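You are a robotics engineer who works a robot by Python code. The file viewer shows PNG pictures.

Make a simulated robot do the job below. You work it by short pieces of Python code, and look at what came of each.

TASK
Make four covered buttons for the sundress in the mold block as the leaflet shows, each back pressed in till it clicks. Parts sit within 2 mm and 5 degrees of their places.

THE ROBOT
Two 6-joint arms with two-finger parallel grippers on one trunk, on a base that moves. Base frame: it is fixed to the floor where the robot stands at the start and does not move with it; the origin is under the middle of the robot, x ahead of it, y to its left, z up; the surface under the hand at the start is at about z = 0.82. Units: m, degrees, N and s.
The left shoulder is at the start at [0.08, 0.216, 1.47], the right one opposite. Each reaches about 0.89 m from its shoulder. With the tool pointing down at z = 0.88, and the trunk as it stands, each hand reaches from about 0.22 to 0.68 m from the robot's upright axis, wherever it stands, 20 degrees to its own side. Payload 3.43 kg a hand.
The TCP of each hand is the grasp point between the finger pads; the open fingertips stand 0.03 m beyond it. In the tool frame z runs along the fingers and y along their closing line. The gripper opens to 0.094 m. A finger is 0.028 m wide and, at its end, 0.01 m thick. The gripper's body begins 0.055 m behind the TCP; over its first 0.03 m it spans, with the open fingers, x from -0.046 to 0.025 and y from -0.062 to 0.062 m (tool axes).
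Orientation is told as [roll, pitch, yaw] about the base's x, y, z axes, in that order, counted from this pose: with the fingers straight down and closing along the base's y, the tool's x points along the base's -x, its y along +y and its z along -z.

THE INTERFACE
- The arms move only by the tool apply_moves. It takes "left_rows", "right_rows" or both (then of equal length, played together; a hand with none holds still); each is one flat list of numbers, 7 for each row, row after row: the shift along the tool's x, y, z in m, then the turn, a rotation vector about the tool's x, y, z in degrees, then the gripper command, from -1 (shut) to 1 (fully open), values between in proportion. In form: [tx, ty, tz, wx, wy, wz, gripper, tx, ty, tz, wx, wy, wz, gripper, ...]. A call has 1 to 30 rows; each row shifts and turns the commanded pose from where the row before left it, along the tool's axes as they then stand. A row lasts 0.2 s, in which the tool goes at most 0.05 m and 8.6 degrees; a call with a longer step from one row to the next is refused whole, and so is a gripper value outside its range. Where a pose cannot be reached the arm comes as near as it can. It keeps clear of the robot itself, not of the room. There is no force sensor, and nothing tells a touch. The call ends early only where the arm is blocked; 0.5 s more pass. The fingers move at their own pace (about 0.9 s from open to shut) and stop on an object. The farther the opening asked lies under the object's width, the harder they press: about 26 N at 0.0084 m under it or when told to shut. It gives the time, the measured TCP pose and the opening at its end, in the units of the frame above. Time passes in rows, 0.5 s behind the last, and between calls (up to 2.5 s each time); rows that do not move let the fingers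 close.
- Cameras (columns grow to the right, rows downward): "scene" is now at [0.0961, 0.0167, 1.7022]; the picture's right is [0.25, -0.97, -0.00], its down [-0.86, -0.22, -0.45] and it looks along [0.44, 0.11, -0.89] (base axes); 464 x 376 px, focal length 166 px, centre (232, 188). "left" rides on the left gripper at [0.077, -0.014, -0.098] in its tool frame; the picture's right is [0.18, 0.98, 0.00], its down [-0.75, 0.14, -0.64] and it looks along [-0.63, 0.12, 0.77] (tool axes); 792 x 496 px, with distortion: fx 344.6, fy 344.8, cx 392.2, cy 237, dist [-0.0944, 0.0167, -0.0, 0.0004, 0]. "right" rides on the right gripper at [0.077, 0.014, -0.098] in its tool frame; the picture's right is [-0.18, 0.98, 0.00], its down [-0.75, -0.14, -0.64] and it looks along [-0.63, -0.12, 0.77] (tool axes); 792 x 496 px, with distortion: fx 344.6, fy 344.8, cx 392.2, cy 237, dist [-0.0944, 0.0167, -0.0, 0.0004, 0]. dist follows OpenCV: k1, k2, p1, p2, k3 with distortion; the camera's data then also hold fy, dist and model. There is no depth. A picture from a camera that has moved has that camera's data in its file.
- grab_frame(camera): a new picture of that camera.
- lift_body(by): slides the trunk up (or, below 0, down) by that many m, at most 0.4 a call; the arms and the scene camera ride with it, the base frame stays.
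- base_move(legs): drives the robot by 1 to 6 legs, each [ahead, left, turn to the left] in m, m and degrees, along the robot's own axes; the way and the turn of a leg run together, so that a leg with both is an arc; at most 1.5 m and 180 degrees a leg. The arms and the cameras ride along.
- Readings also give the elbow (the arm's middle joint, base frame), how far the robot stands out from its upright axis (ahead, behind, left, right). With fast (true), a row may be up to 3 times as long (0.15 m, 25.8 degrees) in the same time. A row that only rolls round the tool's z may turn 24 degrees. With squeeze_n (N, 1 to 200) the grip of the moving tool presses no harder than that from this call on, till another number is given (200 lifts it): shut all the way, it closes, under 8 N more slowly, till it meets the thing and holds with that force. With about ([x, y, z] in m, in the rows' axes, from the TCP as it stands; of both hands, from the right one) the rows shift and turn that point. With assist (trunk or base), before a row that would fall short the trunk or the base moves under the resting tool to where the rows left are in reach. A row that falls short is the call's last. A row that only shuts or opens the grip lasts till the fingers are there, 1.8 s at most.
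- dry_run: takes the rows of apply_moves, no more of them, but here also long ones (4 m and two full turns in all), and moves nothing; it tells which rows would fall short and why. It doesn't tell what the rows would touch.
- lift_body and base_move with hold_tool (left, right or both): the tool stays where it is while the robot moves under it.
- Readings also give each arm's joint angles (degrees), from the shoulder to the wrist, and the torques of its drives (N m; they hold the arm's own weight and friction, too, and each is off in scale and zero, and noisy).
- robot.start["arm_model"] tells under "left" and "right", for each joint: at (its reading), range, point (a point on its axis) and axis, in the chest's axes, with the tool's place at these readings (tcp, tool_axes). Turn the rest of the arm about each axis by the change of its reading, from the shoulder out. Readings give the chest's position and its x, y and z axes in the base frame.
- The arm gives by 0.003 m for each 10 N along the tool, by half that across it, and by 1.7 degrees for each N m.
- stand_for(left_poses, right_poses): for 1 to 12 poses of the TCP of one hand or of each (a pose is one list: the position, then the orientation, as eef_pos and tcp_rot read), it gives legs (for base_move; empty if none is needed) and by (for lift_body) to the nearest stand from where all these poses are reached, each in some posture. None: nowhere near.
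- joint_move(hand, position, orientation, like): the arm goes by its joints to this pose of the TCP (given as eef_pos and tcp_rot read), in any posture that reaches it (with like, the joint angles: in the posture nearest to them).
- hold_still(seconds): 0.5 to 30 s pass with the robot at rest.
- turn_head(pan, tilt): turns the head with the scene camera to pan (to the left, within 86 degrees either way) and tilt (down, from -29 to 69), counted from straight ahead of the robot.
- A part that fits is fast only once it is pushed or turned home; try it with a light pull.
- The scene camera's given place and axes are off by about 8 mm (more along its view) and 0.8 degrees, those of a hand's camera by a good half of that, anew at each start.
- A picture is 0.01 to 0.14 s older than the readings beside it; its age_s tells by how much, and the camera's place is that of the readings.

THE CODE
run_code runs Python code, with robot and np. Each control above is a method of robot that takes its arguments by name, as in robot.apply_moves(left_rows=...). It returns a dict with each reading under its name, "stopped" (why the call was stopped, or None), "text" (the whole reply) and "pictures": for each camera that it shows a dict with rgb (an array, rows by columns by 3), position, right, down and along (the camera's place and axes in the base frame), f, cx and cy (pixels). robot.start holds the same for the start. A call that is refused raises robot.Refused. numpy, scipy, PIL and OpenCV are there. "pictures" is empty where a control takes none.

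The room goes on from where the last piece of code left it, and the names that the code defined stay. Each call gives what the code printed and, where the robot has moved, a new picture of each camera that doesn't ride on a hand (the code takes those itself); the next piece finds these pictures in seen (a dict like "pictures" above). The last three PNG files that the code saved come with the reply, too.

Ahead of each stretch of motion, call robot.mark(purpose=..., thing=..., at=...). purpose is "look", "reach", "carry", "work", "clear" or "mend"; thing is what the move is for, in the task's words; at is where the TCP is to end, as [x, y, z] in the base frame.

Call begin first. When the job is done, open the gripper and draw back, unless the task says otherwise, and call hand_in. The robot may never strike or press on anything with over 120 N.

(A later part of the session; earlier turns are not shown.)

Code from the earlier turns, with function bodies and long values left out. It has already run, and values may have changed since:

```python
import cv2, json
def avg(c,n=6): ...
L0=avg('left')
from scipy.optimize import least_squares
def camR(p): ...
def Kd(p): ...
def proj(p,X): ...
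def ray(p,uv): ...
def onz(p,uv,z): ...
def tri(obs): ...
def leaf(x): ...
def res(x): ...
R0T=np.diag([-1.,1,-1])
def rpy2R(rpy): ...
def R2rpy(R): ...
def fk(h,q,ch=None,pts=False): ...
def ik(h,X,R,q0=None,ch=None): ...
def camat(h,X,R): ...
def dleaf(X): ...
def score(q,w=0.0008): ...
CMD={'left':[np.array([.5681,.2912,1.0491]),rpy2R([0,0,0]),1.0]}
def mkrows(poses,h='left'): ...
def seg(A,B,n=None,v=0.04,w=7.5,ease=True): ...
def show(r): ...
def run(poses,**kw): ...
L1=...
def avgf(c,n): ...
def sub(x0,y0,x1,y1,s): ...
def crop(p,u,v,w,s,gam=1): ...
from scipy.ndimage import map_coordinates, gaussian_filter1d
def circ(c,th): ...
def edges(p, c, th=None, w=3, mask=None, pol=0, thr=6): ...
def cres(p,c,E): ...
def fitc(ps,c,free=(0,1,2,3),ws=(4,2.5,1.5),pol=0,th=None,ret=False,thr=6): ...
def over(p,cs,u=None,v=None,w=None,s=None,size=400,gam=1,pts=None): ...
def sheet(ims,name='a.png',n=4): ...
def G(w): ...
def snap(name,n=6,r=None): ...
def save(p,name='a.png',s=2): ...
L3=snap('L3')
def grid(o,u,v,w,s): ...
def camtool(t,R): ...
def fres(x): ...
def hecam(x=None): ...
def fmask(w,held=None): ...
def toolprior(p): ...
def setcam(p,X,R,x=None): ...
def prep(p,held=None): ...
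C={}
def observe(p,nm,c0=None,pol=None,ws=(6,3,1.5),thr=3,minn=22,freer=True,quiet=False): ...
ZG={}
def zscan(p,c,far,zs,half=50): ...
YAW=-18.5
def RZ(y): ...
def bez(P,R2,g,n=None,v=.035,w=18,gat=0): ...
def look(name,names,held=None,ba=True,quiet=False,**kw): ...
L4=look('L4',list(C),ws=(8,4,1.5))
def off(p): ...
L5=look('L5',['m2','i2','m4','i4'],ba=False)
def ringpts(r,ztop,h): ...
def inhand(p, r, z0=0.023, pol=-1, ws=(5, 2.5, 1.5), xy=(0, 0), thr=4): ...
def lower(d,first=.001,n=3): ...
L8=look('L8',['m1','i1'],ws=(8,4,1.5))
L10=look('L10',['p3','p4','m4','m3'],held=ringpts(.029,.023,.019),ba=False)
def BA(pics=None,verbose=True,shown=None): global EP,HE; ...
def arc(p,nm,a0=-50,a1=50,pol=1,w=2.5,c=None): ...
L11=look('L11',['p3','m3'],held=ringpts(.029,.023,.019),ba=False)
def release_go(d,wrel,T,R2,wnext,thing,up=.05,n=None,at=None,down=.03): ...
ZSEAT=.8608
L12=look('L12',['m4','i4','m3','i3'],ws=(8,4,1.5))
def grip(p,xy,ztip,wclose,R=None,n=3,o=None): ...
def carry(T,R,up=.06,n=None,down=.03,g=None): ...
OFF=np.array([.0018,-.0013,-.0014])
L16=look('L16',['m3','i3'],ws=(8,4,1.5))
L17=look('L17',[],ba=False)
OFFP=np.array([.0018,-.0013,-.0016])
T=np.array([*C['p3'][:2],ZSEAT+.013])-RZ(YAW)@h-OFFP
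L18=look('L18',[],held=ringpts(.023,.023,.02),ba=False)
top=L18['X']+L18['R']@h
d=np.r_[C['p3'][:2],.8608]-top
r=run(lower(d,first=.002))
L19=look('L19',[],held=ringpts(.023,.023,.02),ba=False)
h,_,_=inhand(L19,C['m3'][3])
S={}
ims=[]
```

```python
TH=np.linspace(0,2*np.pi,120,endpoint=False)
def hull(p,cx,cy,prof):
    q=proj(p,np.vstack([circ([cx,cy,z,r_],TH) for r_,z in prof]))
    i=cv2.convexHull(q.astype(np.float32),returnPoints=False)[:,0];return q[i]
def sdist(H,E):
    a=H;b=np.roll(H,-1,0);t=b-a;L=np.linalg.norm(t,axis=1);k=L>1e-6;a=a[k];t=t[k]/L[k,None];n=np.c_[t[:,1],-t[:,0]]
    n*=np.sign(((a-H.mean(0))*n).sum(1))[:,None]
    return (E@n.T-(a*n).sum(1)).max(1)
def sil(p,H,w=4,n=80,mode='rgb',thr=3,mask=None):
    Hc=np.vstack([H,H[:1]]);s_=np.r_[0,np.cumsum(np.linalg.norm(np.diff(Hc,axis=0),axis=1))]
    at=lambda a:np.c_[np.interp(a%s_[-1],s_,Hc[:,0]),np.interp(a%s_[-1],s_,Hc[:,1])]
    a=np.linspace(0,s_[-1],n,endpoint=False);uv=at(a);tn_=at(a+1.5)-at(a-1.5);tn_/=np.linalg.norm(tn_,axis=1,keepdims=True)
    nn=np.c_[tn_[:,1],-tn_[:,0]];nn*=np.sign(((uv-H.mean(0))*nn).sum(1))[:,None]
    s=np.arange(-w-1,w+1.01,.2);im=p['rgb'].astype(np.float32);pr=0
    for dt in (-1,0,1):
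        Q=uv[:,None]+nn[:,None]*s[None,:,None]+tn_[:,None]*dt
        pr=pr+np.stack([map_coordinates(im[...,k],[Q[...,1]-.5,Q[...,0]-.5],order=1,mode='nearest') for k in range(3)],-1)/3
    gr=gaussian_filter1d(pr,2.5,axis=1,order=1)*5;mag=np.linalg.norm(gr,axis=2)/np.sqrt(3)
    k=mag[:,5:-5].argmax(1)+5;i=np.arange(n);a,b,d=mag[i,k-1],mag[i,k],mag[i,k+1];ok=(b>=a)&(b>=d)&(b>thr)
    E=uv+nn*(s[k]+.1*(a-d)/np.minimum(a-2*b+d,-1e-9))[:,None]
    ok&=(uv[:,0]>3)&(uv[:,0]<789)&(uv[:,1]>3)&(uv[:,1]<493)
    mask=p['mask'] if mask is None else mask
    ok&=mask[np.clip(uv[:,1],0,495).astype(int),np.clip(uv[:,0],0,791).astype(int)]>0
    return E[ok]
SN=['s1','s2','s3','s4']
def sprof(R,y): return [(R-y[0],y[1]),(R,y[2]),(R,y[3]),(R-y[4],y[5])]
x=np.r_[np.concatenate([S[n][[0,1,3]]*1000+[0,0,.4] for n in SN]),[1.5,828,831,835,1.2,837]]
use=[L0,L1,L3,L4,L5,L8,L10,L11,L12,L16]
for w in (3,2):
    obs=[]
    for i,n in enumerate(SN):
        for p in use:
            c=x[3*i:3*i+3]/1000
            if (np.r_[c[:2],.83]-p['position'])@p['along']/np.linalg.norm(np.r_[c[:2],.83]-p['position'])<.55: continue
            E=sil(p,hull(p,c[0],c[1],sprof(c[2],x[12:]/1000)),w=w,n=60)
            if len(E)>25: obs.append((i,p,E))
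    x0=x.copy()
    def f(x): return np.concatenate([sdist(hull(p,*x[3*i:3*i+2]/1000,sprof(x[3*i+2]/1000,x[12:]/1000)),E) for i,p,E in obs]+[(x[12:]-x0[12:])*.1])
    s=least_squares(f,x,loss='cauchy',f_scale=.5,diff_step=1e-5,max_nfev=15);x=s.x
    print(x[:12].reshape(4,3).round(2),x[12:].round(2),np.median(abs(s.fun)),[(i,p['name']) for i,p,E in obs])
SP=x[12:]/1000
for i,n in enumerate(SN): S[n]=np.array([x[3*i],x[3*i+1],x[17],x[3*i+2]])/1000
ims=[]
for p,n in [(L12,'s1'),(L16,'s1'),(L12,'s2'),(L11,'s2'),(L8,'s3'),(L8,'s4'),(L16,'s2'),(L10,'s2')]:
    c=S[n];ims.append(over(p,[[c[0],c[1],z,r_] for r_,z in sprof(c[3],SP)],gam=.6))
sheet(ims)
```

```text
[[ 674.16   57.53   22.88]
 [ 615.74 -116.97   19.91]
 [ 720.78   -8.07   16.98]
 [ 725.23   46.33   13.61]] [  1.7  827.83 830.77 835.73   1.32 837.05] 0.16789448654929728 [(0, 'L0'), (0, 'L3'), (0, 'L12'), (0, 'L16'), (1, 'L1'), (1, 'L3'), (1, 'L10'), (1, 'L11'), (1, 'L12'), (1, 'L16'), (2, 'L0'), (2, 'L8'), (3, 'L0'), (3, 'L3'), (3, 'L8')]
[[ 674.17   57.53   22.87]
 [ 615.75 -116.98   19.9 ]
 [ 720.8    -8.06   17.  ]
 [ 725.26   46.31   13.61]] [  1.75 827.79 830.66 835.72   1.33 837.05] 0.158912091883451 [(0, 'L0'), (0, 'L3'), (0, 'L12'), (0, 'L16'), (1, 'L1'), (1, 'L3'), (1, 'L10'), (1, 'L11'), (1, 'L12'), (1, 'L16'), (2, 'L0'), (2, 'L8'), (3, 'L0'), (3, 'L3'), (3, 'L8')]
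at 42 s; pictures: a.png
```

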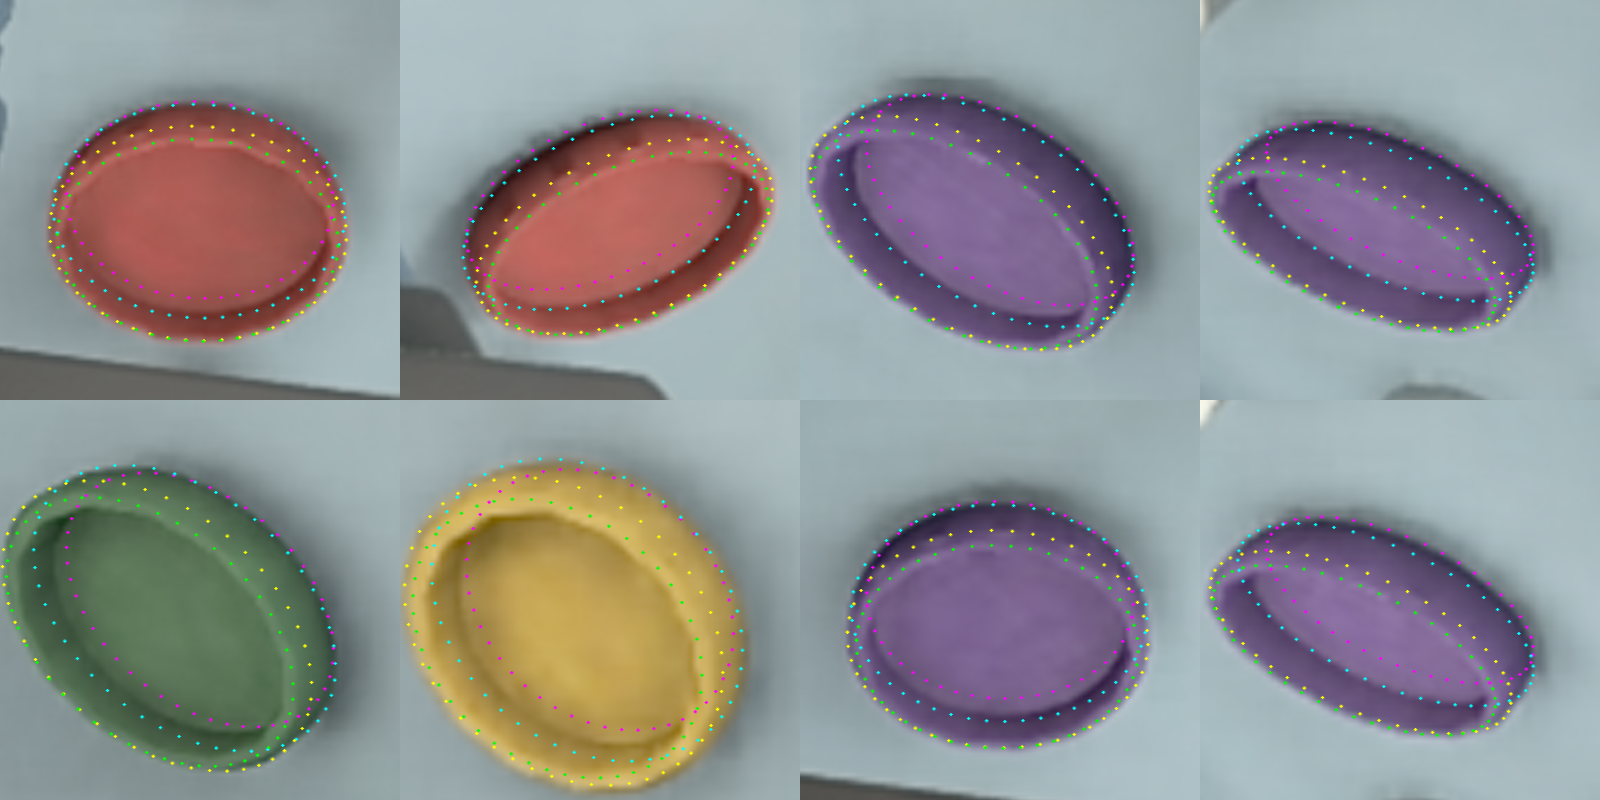

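```python
S['s4'][3]=.0139
def fitshell(p,n,z=None,c0=None,ws=(6,3,1.5),freez=False,show=True):
    c=(S[n] if c0 is None else c0).copy();y=SP.copy()
    def prof(zt): return [(r_,z_-SP[5]+zt) for r_,z_ in sprof(c[3],SP)]
    x=c[:3]*1000
    for w in ws:
        E=sil(p,hull(p,x[0]/1000,x[1]/1000,prof(x[2]/1000)),w=w)
        s=least_squares(lambda a:sdist(hull(p,a[0]/1000,a[1]/1000,prof((a[2] if freez else x[2])/1000)),E),x if freez else x[:2],loss='cauchy',f_scale=.5,x_scale=1.,jac='3-point')
        x[:len(s.x)]=s.x
    if show: print(n,x.round(2),(x-c[:3]*1000).round(2),len(E),np.median(abs(s.fun)).round(2))
    return np.r_[x/1000,c[3]]
OFF=np.array([.0014,-.0013,-.0012])
T=np.array([*S['s1'][:2],.885])-OFF
r=release_go(np.array([.0004,-.0002,-.0004]),.058,T,RZ(YAW),.058,('mold (second smallest)','red shell'),at=[*S['s1'][:2],.8625],up=.04,down=.04)
L20=look('L20',[],ba=False);save(L20)
print(off(L20))
for n in SN:
    try: fitshell(L20,n);fitshell(L20,n,freez=True)
    except Exception as e: print(n,e)
```

```text
None t 43.3 pos [0.4744, 0.0263, 0.8839] rot [0.2, 0.0, -18.4] w 0.0584 | cmd [0.4745 0.0284 0.8837] [  0.    0.  -18.5]
 q [-5.9, -17.2, 0.0, 109.6, -0.1, -92.3, 2.9] tau [-1.16, 3.66, -1.17, 7.14, 0.05, -0.5, -0.11] chest [0.1103, -0.0714, 1.4687] right [0.5903, -0.4904, 1.0484]
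None t 45.5 pos [0.6756, 0.0572, 0.8865] rot [0.1, 0.2, -18.3] w 0.0584 | cmd [0.6728 0.0588 0.8862] [  0.    0.  -18.5]
 q [7.7, 12.7, 0.0, 78.2, -0.1, -90.9, -10.7] tau [-1.65, 11.81, -0.63, 7.6, -0.08, -0.41, -0.09] chest [0.1094, -0.0718, 1.4694] right [0.5905, -0.4903, 1.0482]
[ 0.0021 -0.0019  0.0002]
s1 [674.17  56.98 837.05] [-0.   -0.54  0.  ] 80 0.18
s1 [673.91  56.99 837.63] [-0.25 -0.54  0.58] 80 0.1
s2 [ 615.65 -117.57  837.05] [-0.1  -0.59  0.  ] 40 0.14
s2 [ 615.39 -116.2   838.37] [-0.37  0.78  1.32] 39 0.1
s3 [720.71  -8.63 837.05] [-0.09 -0.57  0.  ] 13 0.08
s3 [725.3  -10.67 831.71] [ 4.5  -2.61 -5.34] 13 0.05
s4 [725.43  45.92 837.05] [ 0.17 -0.39  0.  ] 73 0.25
s4 [729.13  45.32 831.74] [ 3.87 -0.99 -5.31] 79 0.3
at 46 s; pictures: scene, a.png
```

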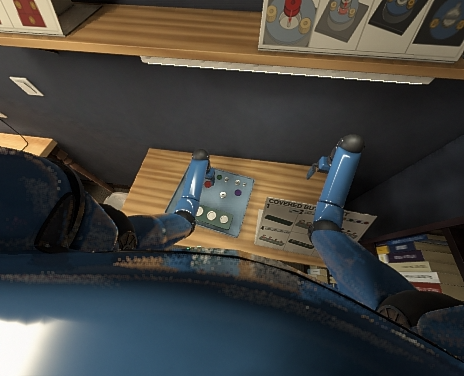

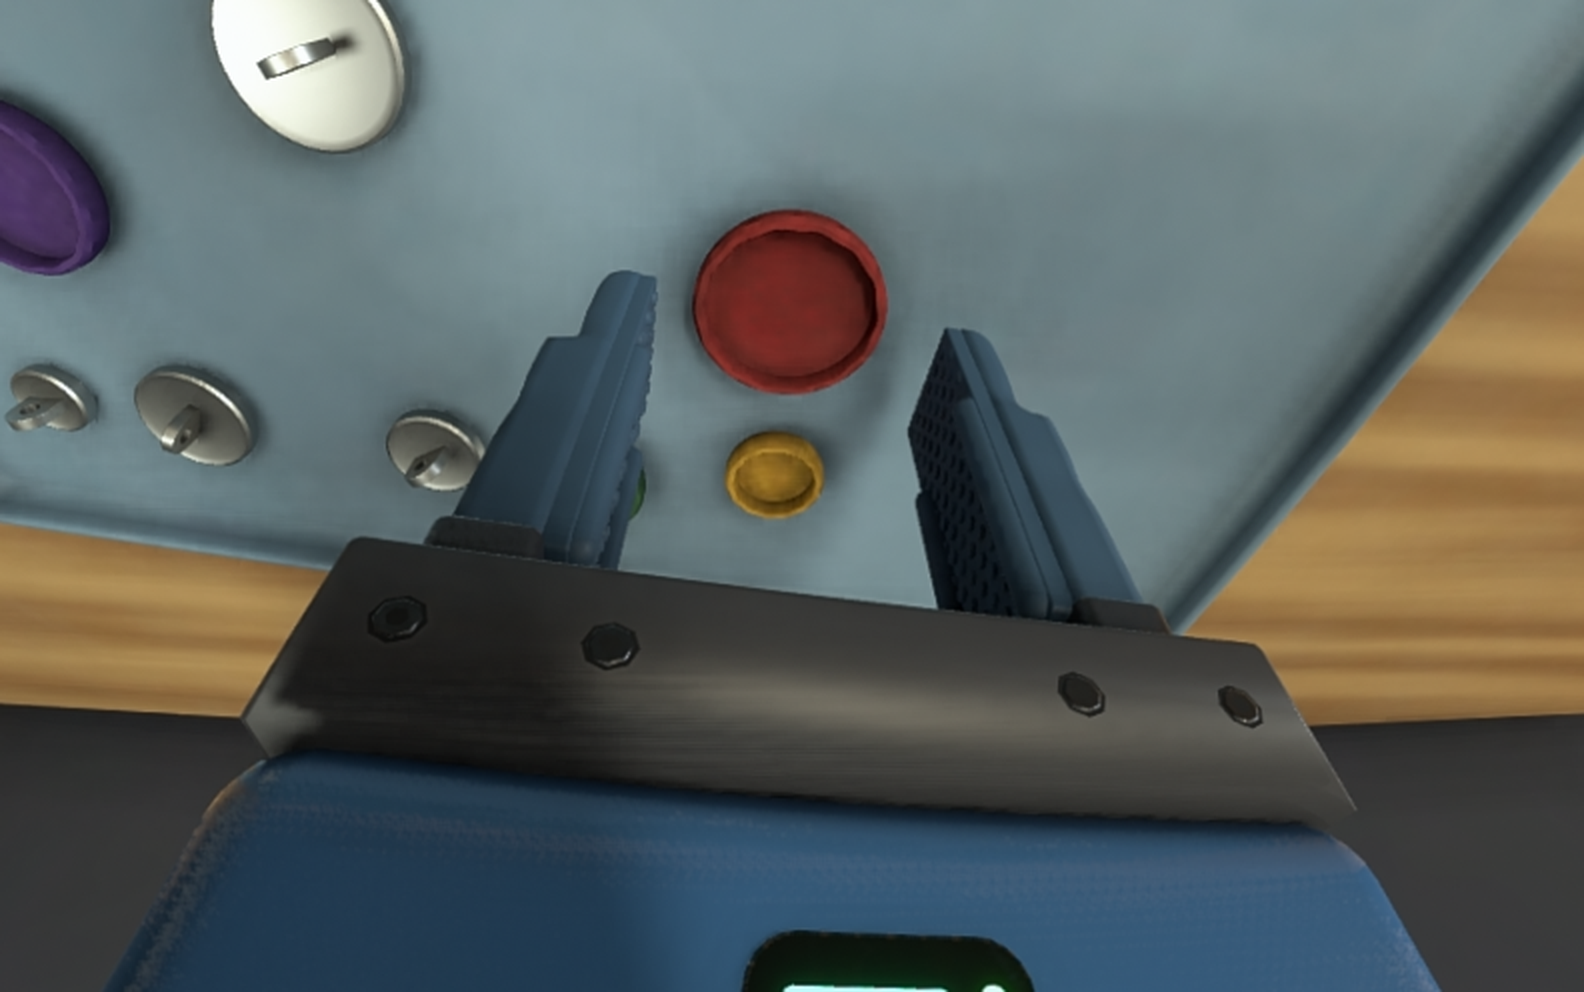

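```python
c=fitshell(L20,'s1')
r=grip(L20,c[:2],.8324,.040,o=off(L20)*[1,1,0]+[-.0002,.0001,-.0005])
L21=look('L21',[],ba=False);save(L21)
def toolcam(p):
    q=dict(p);t,Rc=hecam();q['position']=R0T@t;q['right'],q['down'],q['along']=(R0T@Rc).T;q['mask']=fmask(p['w']);return q
def shellhand(p,n):
    q=toolcam(p);c=fitshell(q,n,c0=np.array([0,0,-.0255,S[n][3]]),freez=True);return R0T@c[:3],q,c
h,q,c=shellhand(L21,'s1');print(L21['X']+L21['R']@h)
sheet([over(q,[[c[0],c[1],z-SP[5]+c[2],r_] for r_,z in sprof(c[3],SP)],size=800,gam=.6)],'b.png',n=1)
```

```text
s1 [674.17  56.98 837.05] [-0.   -0.54  0.  ] 80 0.18
None t 47.3 pos [0.6744, 0.0575, 0.8622] rot [0.1, -0.4, -18.4] w 0.0453 | cmd [0.6723 0.0588 0.8629] [  0.    0.  -18.5]
 q [7.5, 12.7, 0.0, 73.8, -0.1, -86.2, -10.5] tau [-1.77, 12.51, -1.02, 6.72, -0.04, -0.36, -0.12] chest [0.1089, -0.0718, 1.4694] right [0.5902, -0.4904, 1.0484]
s1 [  0.74   0.06 -25.72] [ 0.74  0.06 -0.22] 56 0.14
[0.6734 0.0564 0.8372]
at 47 s; pictures: scene, a.png, b.png
```

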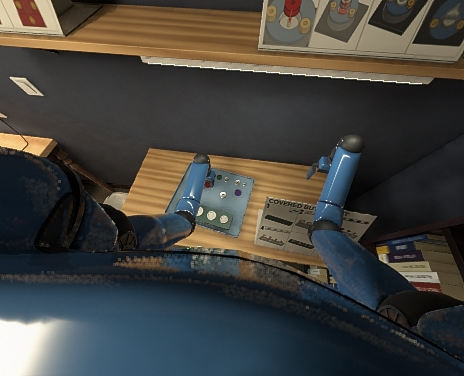

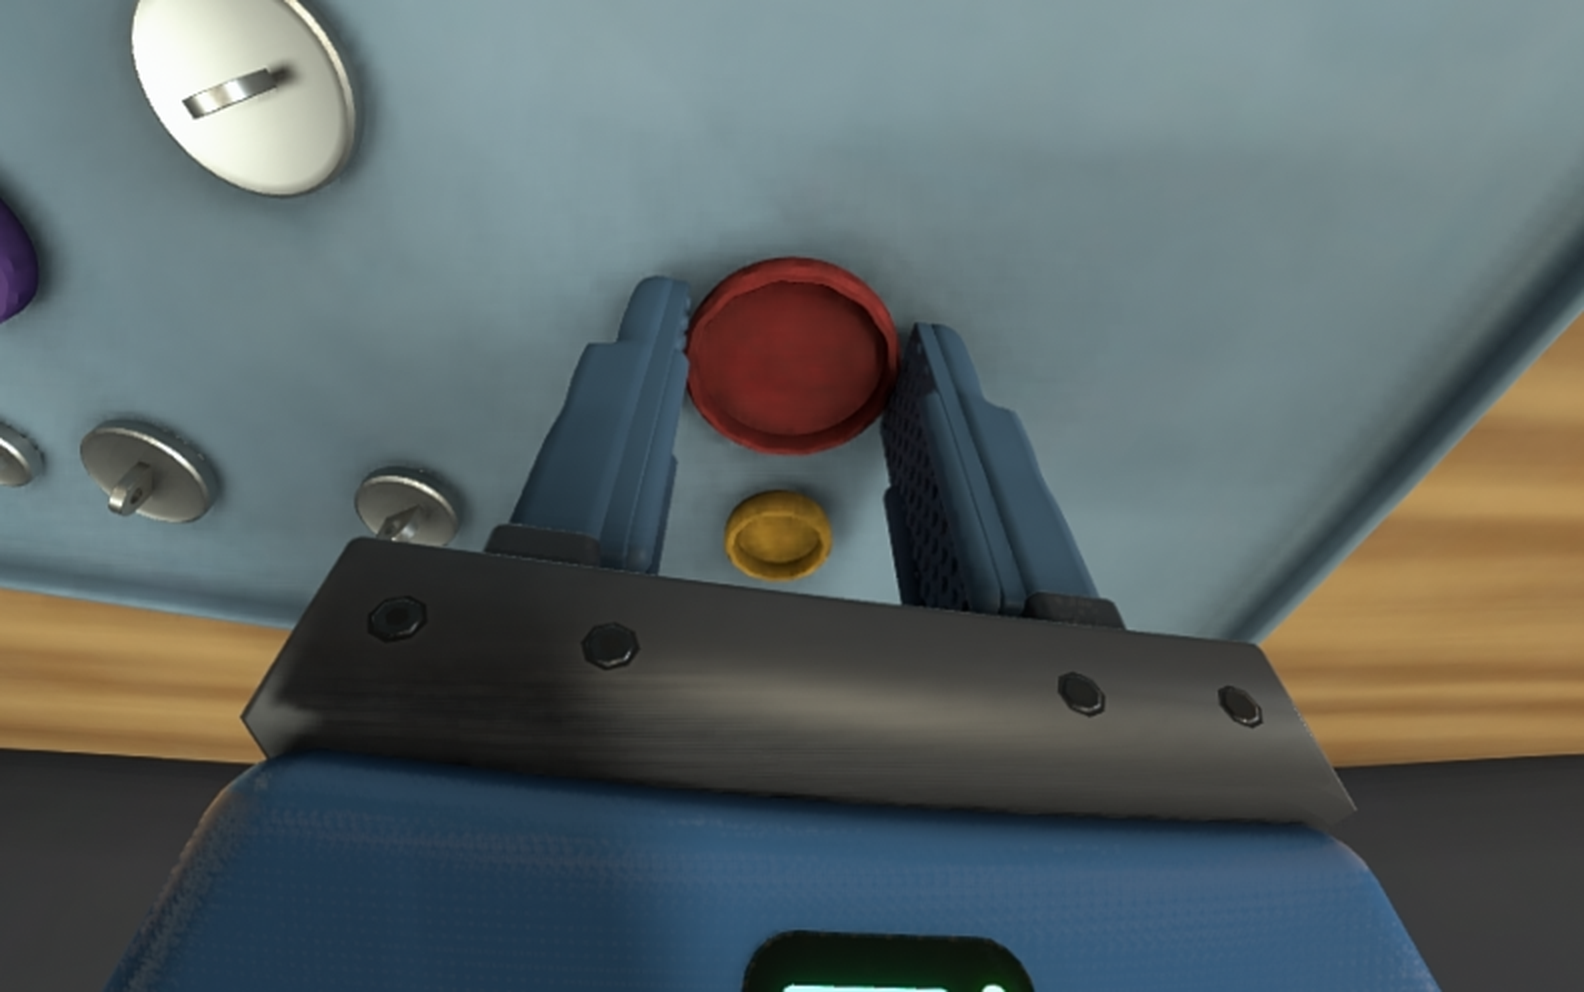

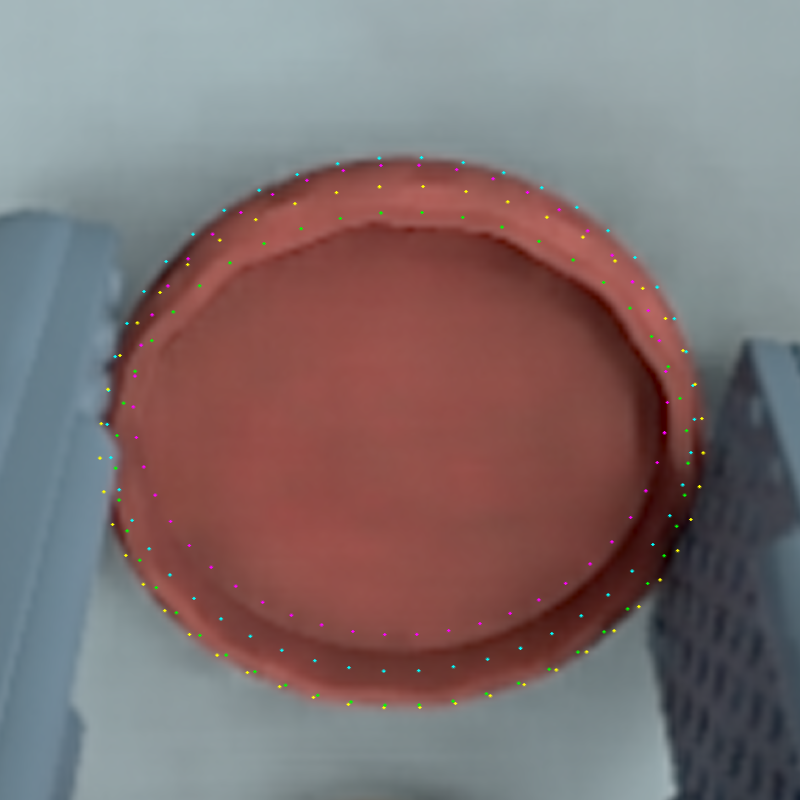

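```python
ZT=.8604
def molds(p,ks,quiet=True):
    for k in ks: observe(p,'M'+k,pol=-1,quiet=quiet,ws=(5,2.5,1.5));observe(p,'I'+k,pol=1,quiet=quiet,ws=(4,2,1.5))
C['M3']=np.array([*C['p3'][:2],ZT,C['m3'][3]]);C['I3']=np.array([*C['p3'][:2],ZT,C['i3'][3]])
for k in '1234': ZG['M'+k]=ZG['I'+k]='M'
robot.mark(purpose='carry',thing='red shell',at=[*C['M1'][:2],.891])
OFFP=np.array([.0014,-.0012,-.0008])
T=np.array([*C['I1'][:2],ZT+.013])-RZ(YAW)@h-OFFP
r=carry(T,RZ(YAW),up=.07)
L22=look('L22',[],held=ringpts(.023,.0255,.01),ba=False)
molds(L22,'123',False);BA();save(L22)
h,q,c=shellhand(L22,'s1');print('shell',L22['X']+L22['R']@h,'mold',C['I1'],C['M1'])
```

```text
None t 50.0 pos [0.5237, 0.1774, 0.899] rot [0.1, -0.4, -18.4] w 0.0453 | cmd [0.5229 0.1789 0.8999] [  0.    0.  -18.5]
 q [28.0, -11.4, 0.0, 107.6, 0.0, -95.8, -31.0] tau [-1.08, 5.79, -1.04, 7.17, 0.1, -0.55, -0.17] chest [0.1102, -0.0717, 1.4694] right [0.5901, -0.4903, 1.0485]
L22 M1 [0.525  0.1769 0.8603 0.0291] [-0.1 -0.7  0.   0.1] 28 0.06
L22 M2 [0.4997 0.0987 0.8601 0.026 ] [-0.2 -0.9  0.  -0. ] 84 0.13
L22 I2 [0.4997 0.0989 0.8601 0.0206] [-0.1 -0.7  0.   0.1] 82 0.18
L22 M3 [0.4749 0.026  0.8604 0.023 ] [-0.3 -1.2  0.   0.1] 57 0.12
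L22 I3 [0.4749 0.0261 0.8604 0.0175] [-0.2 -1.1  0.   0. ] 68 0.14
HE [-3.22 -2.29 -0.24 -0.3   0.12 -0.23 -0.36  0.72] rms px [0.19 0.2  0.21 0.21] z {'M': 860.2, 'm': 846.3, 'p': 849.3}
M1[525.2 177.6 860.2  29. ]  M2[499.9  99.5 860.2  26. ]  I2[499.8  99.6 860.2  20.5]  M3[475.1  26.7 860.2  22.9]  I3[475.1  26.7 860.2  17.5]
L22 [ 0.18  0.58  0.11  0.08  0.02 -0.01] vs cmd [ 0.6 -1.  -0.9] [ 0.15 -0.35  0.06]
s1 [ -2.49  -1.19 -23.48] [-2.49 -1.19  2.02] 52 0.3
shell [0.5209 0.1777 0.8756] mold [0.5251 0.1776 0.8602 0.0235] [0.5252 0.1776 0.8602 0.029 ]
at 50 s; pictures: scene, a.png
```

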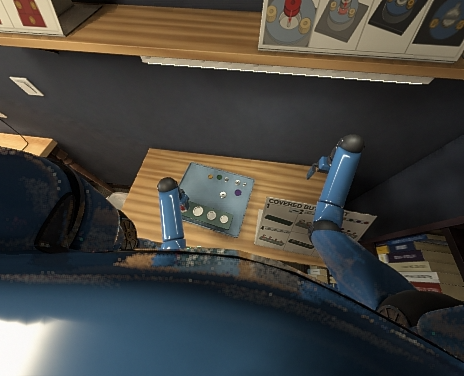

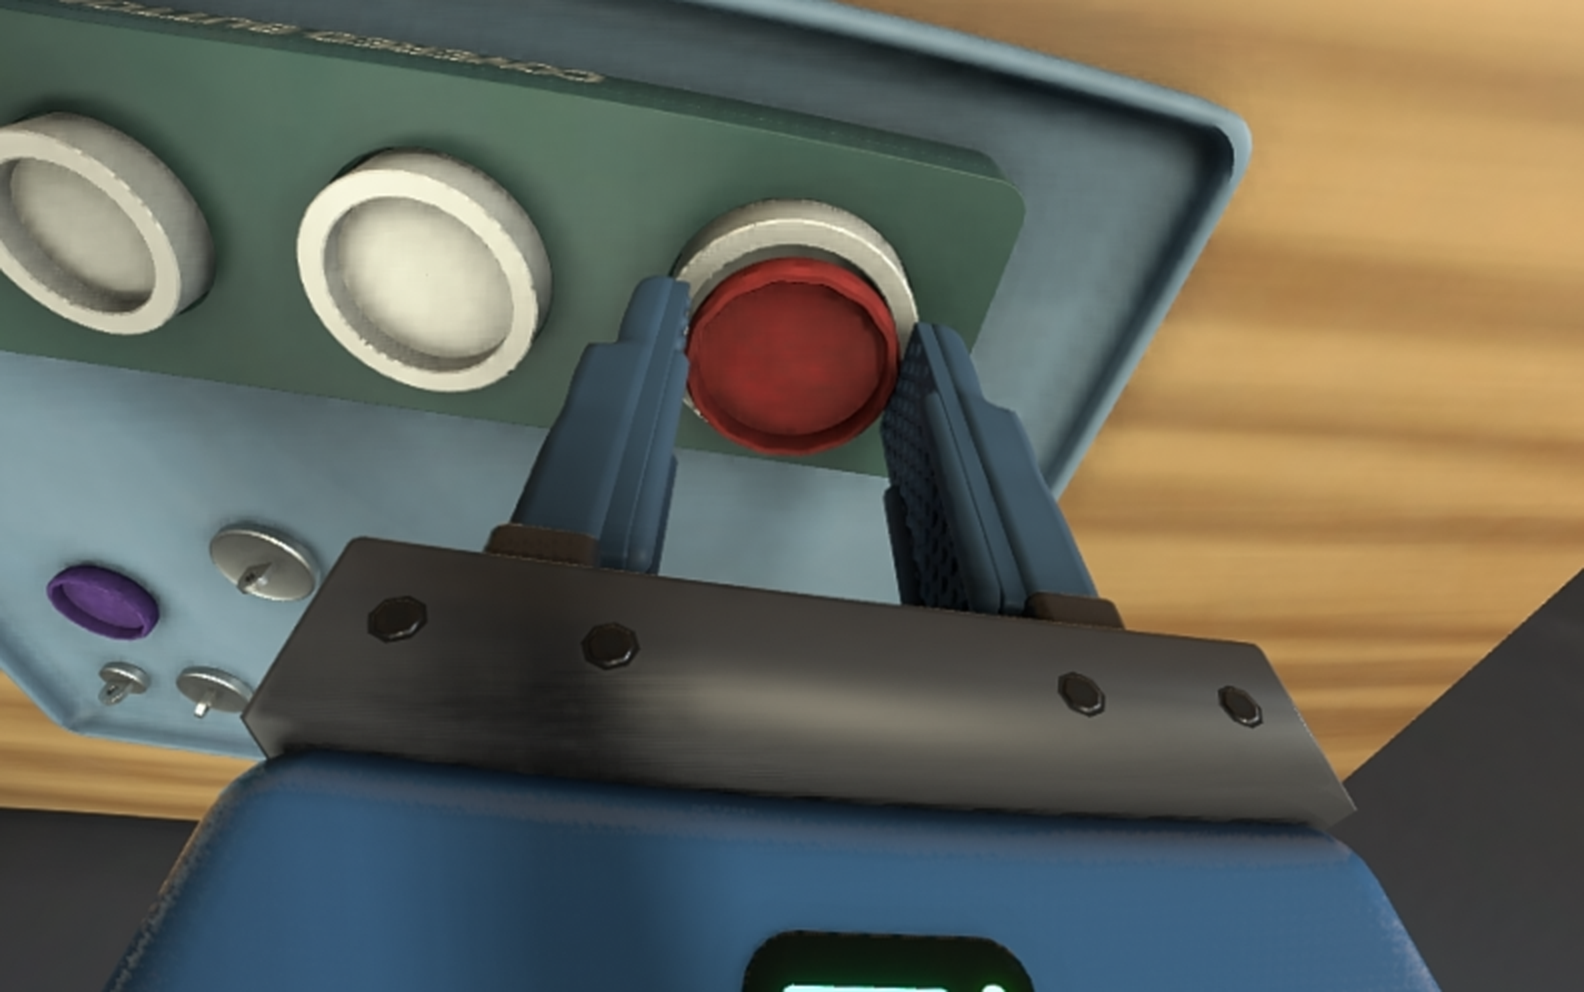

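```python
def shellhand(p,n,c0=None):
    q=toolcam(p)
    if c0 is None: c=fitshell(q,n,c0=np.array([0,0,-.0255,S[n][3]]),freez=True)
    else: c=fitshell(q,n,c0=c0,freez=True,ws=(1.2,1.))
    return R0T@c[:3],q,c
h,q,cH=shellhand(L21,'s1')
h,q,c=shellhand(L22,'s1',cH)
arc(L22,'I1',-40,40,w=1.5);BA()
h,q,c=shellhand(L22,'s1',cH)
print('shell',L22['X']+L22['R']@h,'mold',C['I1'],C['M1'])
sheet([over(q,[[c[0],c[1],z-SP[5]+c[2],r_] for r_,z in sprof(c[3],SP)],size=800,gam=.6),over(L22,[C['M1'],C['I1'],C['p1']],size=800,gam=.6)],'b.png',n=2)
```

```text
s1 [  0.72   0.06 -25.69] [ 0.72  0.06 -0.19] 56 0.14
s1 [  0.69   0.12 -25.58] [-0.03  0.07  0.11] 55 0.11
arc I1 25 -0.34 0.18
HE [-3.22 -2.29 -0.24 -0.3   0.12 -0.23 -0.36  0.72] rms px [0.19 0.2  0.22 0.21] z {'M': 860.2, 'm': 846.3, 'p': 849.2}
M1[525.2 177.6 860.2  29. ]  M2[499.9  99.5 860.2  26. ]  I2[499.8  99.6 860.2  20.5]  M3[475.   26.7 860.2  22.9]  I3[475.   26.7 860.2  17.5]  I1[525.  177.6 860.2  23.5]
L22 [ 0.22  0.57  0.17  0.1   0.02 -0.05] vs cmd [ 0.6 -1.  -0.8] [ 0.17 -0.35  0.02]
s1 [  0.69   0.12 -25.58] [-0.03  0.07  0.11] 55 0.11
shell [0.5243 0.1779 0.8735] mold [0.525  0.1776 0.8602 0.0235] [0.5252 0.1776 0.8602 0.029 ]
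at 50 s; pictures: b.png
```

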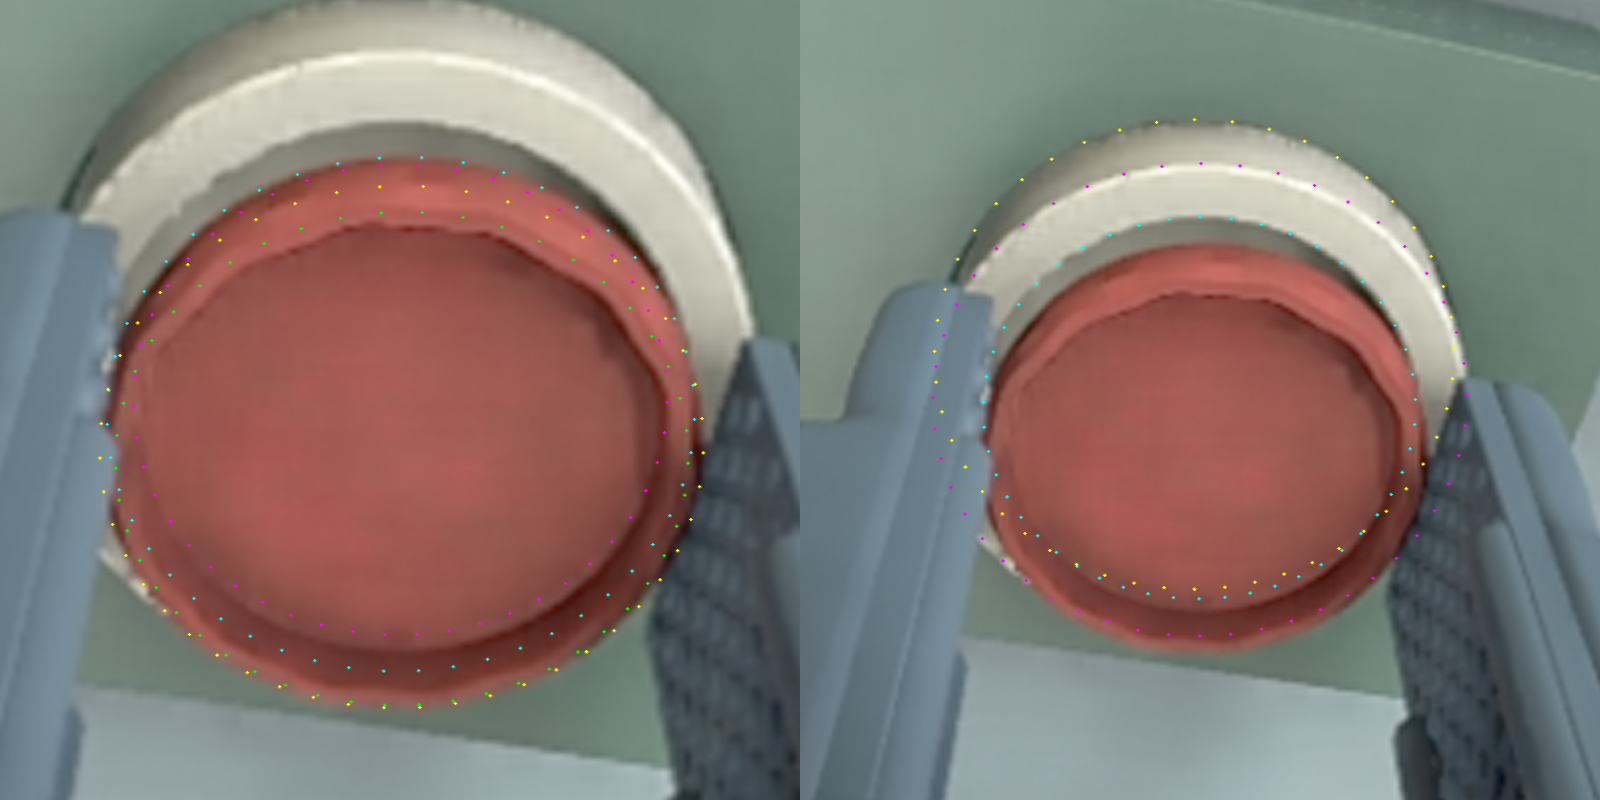

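```python
ZT=C['M1'][2]
def shell_down(p,k,h,gain=.85):
    top=p['X']+p['R']@h;tgt=(C['I'+k][:2]+C['M'+k][:2])/2
    d=np.r_[(tgt-top[:2])*gain,ZT+.0006+.03-p['X'][2]];print('d',d*1000)
    return run(lower(d,first=.001))
r=shell_down(L22,'1',h)
L23=look('L23',[],held=ringpts(.023,.0255,.01),ba=False)
molds(L23,'123');BA()
h,q,c=shellhand(L23,'s1',cH);print('shell',L23['X']+L23['R']@h,'mold',C['I1'])
sheet([over(q,[[c[0],c[1],z-SP[5]+c[2],r_] for r_,z in sprof(c[3],SP)],size=800,gam=.6),over(L23,[C['M1'],C['I1'],C['p1']],size=800,gam=.6)],'b.png',n=2)
```

```text
d [ 0.6459 -0.2682 -8.296 ]
None t 50.9 pos [0.5244, 0.1776, 0.8909] rot [0.1, -0.3, -18.4] w 0.0453 | cmd [0.5236 0.1786 0.8916] [  0.    0.  -18.5]
 q [28.0, -11.3, 0.0, 106.2, 0.0, -94.6, -30.9] tau [-1.31, 4.94, -1.34, 6.41, 0.11, -0.33, -0.15] chest [0.1105, -0.0716, 1.4695] right [0.5903, -0.4903, 1.0485]
HE [-3.22 -2.29 -0.28 -0.3   0.12 -0.23 -0.35  0.73] rms px [0.2  0.22 0.2  0.2 ] z {'M': 860.3, 'm': 846.3, 'p': 849.3}
M1[525.2 177.6 860.3  29. ]  M2[499.8  99.5 860.3  26. ]  I2[499.8  99.5 860.3  20.5]  M3[475.1  26.7 860.3  22.9]  I3[475.   26.7 860.3  17.5]
L23 [-0.29  0.33  0.15  0.06  0.   -0.06] vs cmd [ 0.6 -0.6  0.5] [ 0.15 -0.28  0.06]
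s1 [ -0.14  -0.11 -24.69] [-0.86 -0.17  1.01] 56 0.16
shell [0.5241 0.178  0.8674] mold [0.525  0.1775 0.8603 0.0235]
at 51 s; pictures: scene, b.png
```

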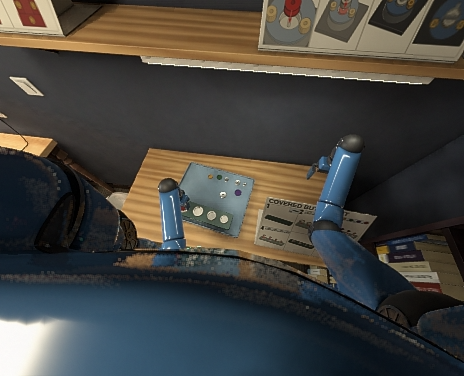

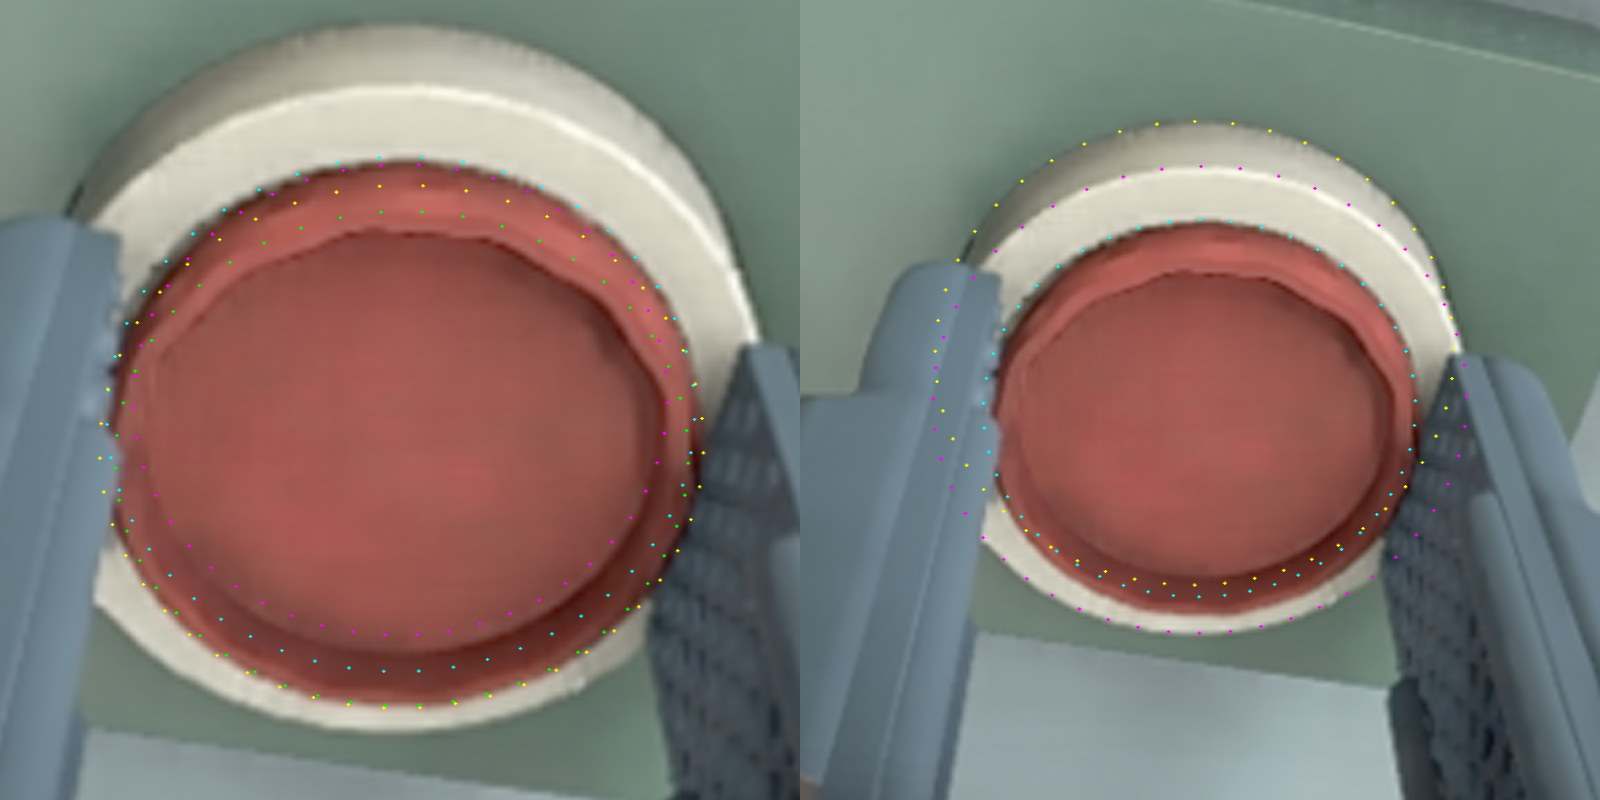

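```python
X,R,g_=CMD['left']
r=run([(X+[.0001,-.0002,-.0014],R,g_)])
L24=look('L24',[],held=ringpts(.023,.0255,.01),ba=False)
molds(L24,'123');BA();print(L24['X'])
sheet([crop(p,396,180,80,5,.6) for p in (L23,L24)],'b.png',n=2)
```

```text
None t 51.3 pos [0.5243, 0.1777, 0.8909] rot [0.0, -0.5, -18.5] w 0.0453 | cmd [0.5237 0.1784 0.8902] [  0.    0.  -18.5]
 q [28.1, -11.3, 0.0, 106.2, 0.1, -94.5, -31.0] tau [-0.8, 3.31, -0.97, 5.0, 0.17, -0.72, -0.22] chest [0.1103, -0.0718, 1.4695] right [0.5901, -0.4904, 1.0485]
HE [-3.22 -2.29 -0.31 -0.3   0.13 -0.22 -0.35  0.74] rms px [0.22 0.2  0.19 0.18] z {'M': 860.3, 'm': 846.4, 'p': 849.3}
M1[525.2 177.5 860.3  29. ]  M2[499.8  99.4 860.3  26. ]  I2[499.8  99.5 860.3  20.5]  M3[475.1  26.6 860.3  22.9]  I3[475.1  26.6 860.3  17.5]
L24 [-0.36  0.21  0.06  0.07  0.02 -0.03] vs cmd [ 0.5 -0.5  1.8] [ 0.07 -0.39  0.06]
[0.5241 0.1779 0.892 ]
at 51 s; pictures: scene, b.png
```

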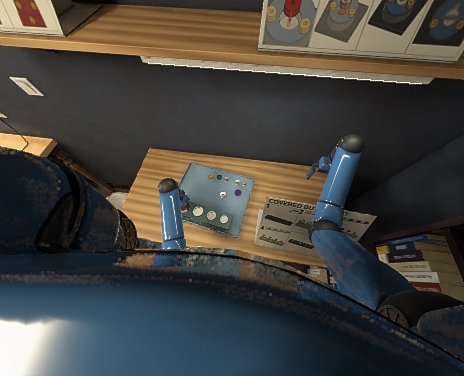

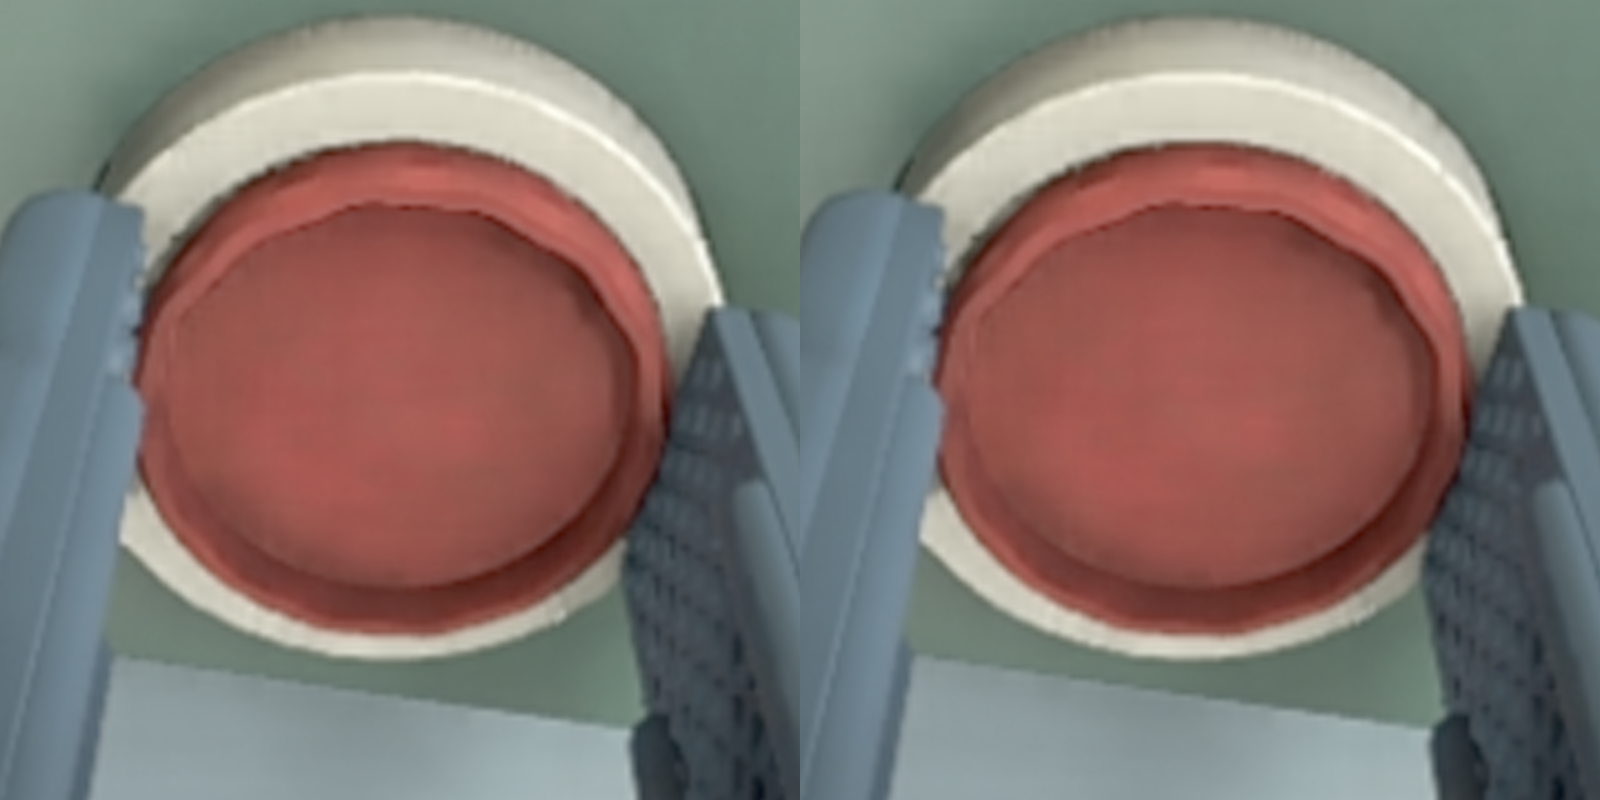

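```python
X,R,g_=CMD['left'];X=X+[0,0,.0026]
robot.mark(purpose='clear',thing='red shell',at=list(X+[0,0,.02]))
r=run([(X,R,g_),(X,R,G(.056))])
L25=look('L25',[],ba=False)
molds(L25,'23');observe(L25,'M1',pol=-1,ws=(2,1.5));BA();print(L25['X'])
sheet([crop(p,396,180,80,5,.6) for p in (L24,L25)],'b.png',n=2)
```

```text
None t 52.4 pos [0.5243, 0.1776, 0.8912] rot [0.1, -0.2, -18.5] w 0.0561 | cmd [0.5237 0.1784 0.8928] [  0.    0.  -18.5]
 q [28.0, -11.4, 0.0, 106.3, 0.1, -94.6, -31.0] tau [-1.54, 5.88, -1.09, 6.96, 0.02, -0.52, -0.06] chest [0.1105, -0.0716, 1.4694] right [0.5903, -0.4903, 1.0485]
L25 M1 [0.5251 0.1772 0.8603 0.0289] [-0.1 -0.3  0.  -0.1] 62 0.09
HE [-3.21 -2.29 -0.32 -0.3   0.13 -0.22 -0.35  0.74] rms px [0.2  0.19 0.18 0.16] z {'M': 860.3, 'm': 846.4, 'p': 849.3}
M2[499.8  99.4 860.3  26. ]  I2[499.8  99.5 860.3  20.5]  M3[475.   26.6 860.3  22.9]  I3[475.   26.6 860.3  17.5]  M1[525.1 177.5 860.3  29. ]
L25 [-0.07  0.3   0.2   0.02 -0.01 -0.  ] vs cmd [ 0.4 -0.7 -0.5] [ 0.07 -0.3   0.06]
[0.5241 0.1778 0.8923]
at 52 s; pictures: scene, b.png
```

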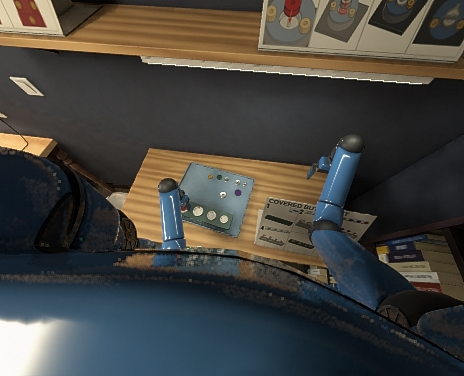

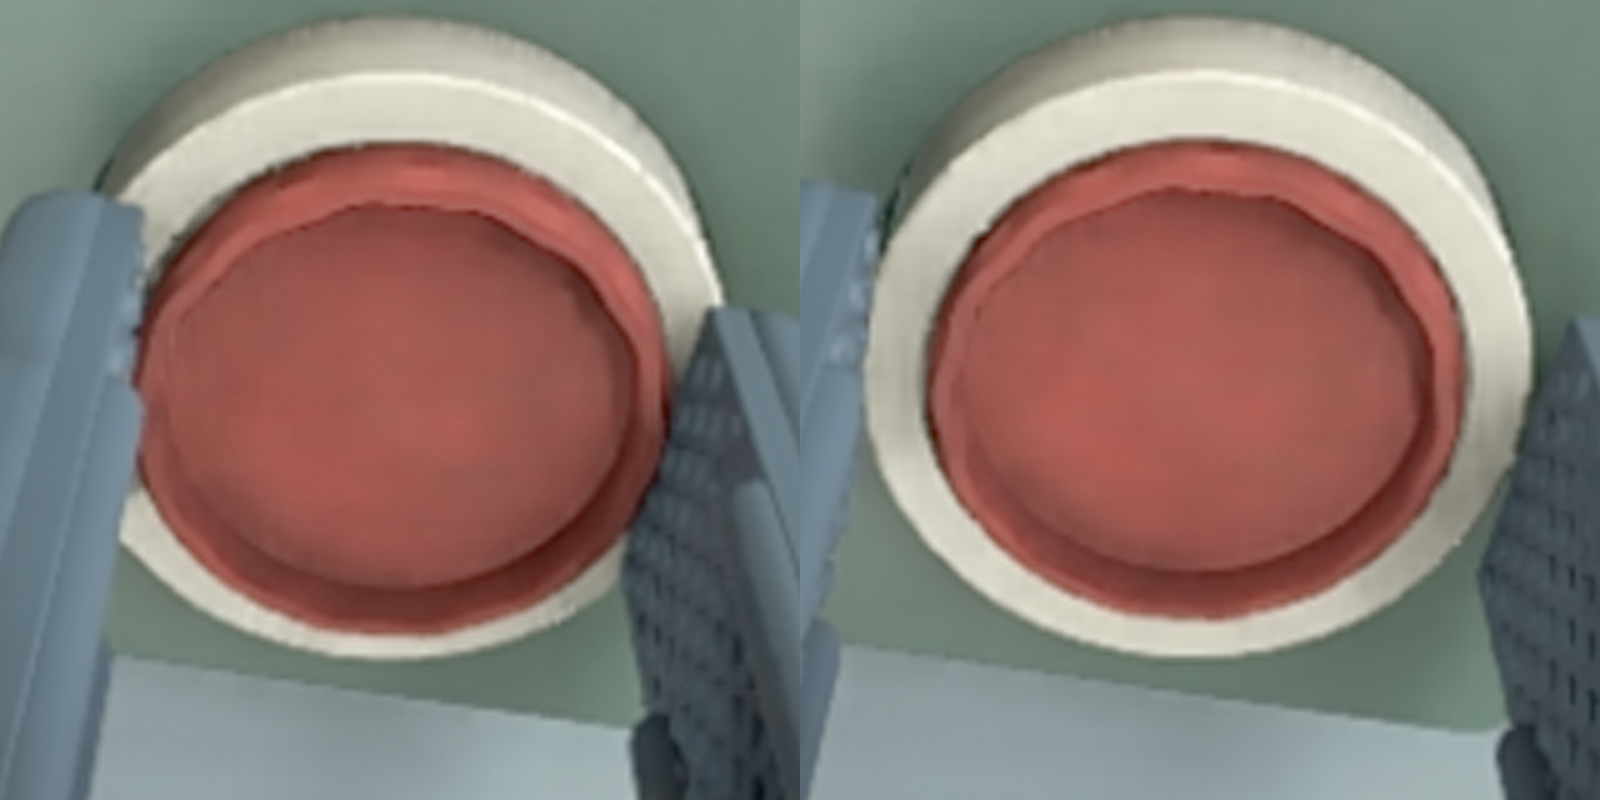

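```python
def go(T,R2,wnext,thing,at,up=.04,down=.035,n=None):
    X=CMD['left'][0];robot.mark(purpose='reach',thing=thing,at=list(at))
    return run(bez([X+[0,0,up*.8],X+[0,0,up],T+[0,0,down],T],R2,G(wnext),n=n,gat=.2))
OFF=np.array([.0012,-.0012,-.0005])
T=np.array([*S['s2'][:2],.885])-OFF
r=go(T,RZ(YAW),.052,'purple shell',[*S['s2'][:2],.8638],down=.045)
L26=look('L26',[],ba=False);save(L26);print(off(L26))
c=fitshell(L26,'s2');fitshell(L26,'s2',freez=True)
```

```text
None t 55.5 pos [0.6151, -0.1177, 0.8874] rot [0.1, -0.2, -18.5] w 0.0522 | cmd [ 0.6146 -0.1158  0.8855] [  0.    0.  -18.5]
 q [-16.9, 13.1, 0.0, 77.6, -0.2, -90.4, 14.0] tau [-1.09, 13.44, -0.65, 6.55, -0.11, -0.41, -0.17] chest [0.1107, -0.0717, 1.4694] right [0.5904, -0.4904, 1.0483]
[ 0.0003 -0.002   0.0013]
s2 [ 615.   -116.73  837.05] [-0.75  0.25  0.  ] 76 0.12
s2 [ 615.01 -116.73  837.05] [-0.75  0.25 -0.01] 76 0.12
at 55 s; pictures: scene, a.png
```

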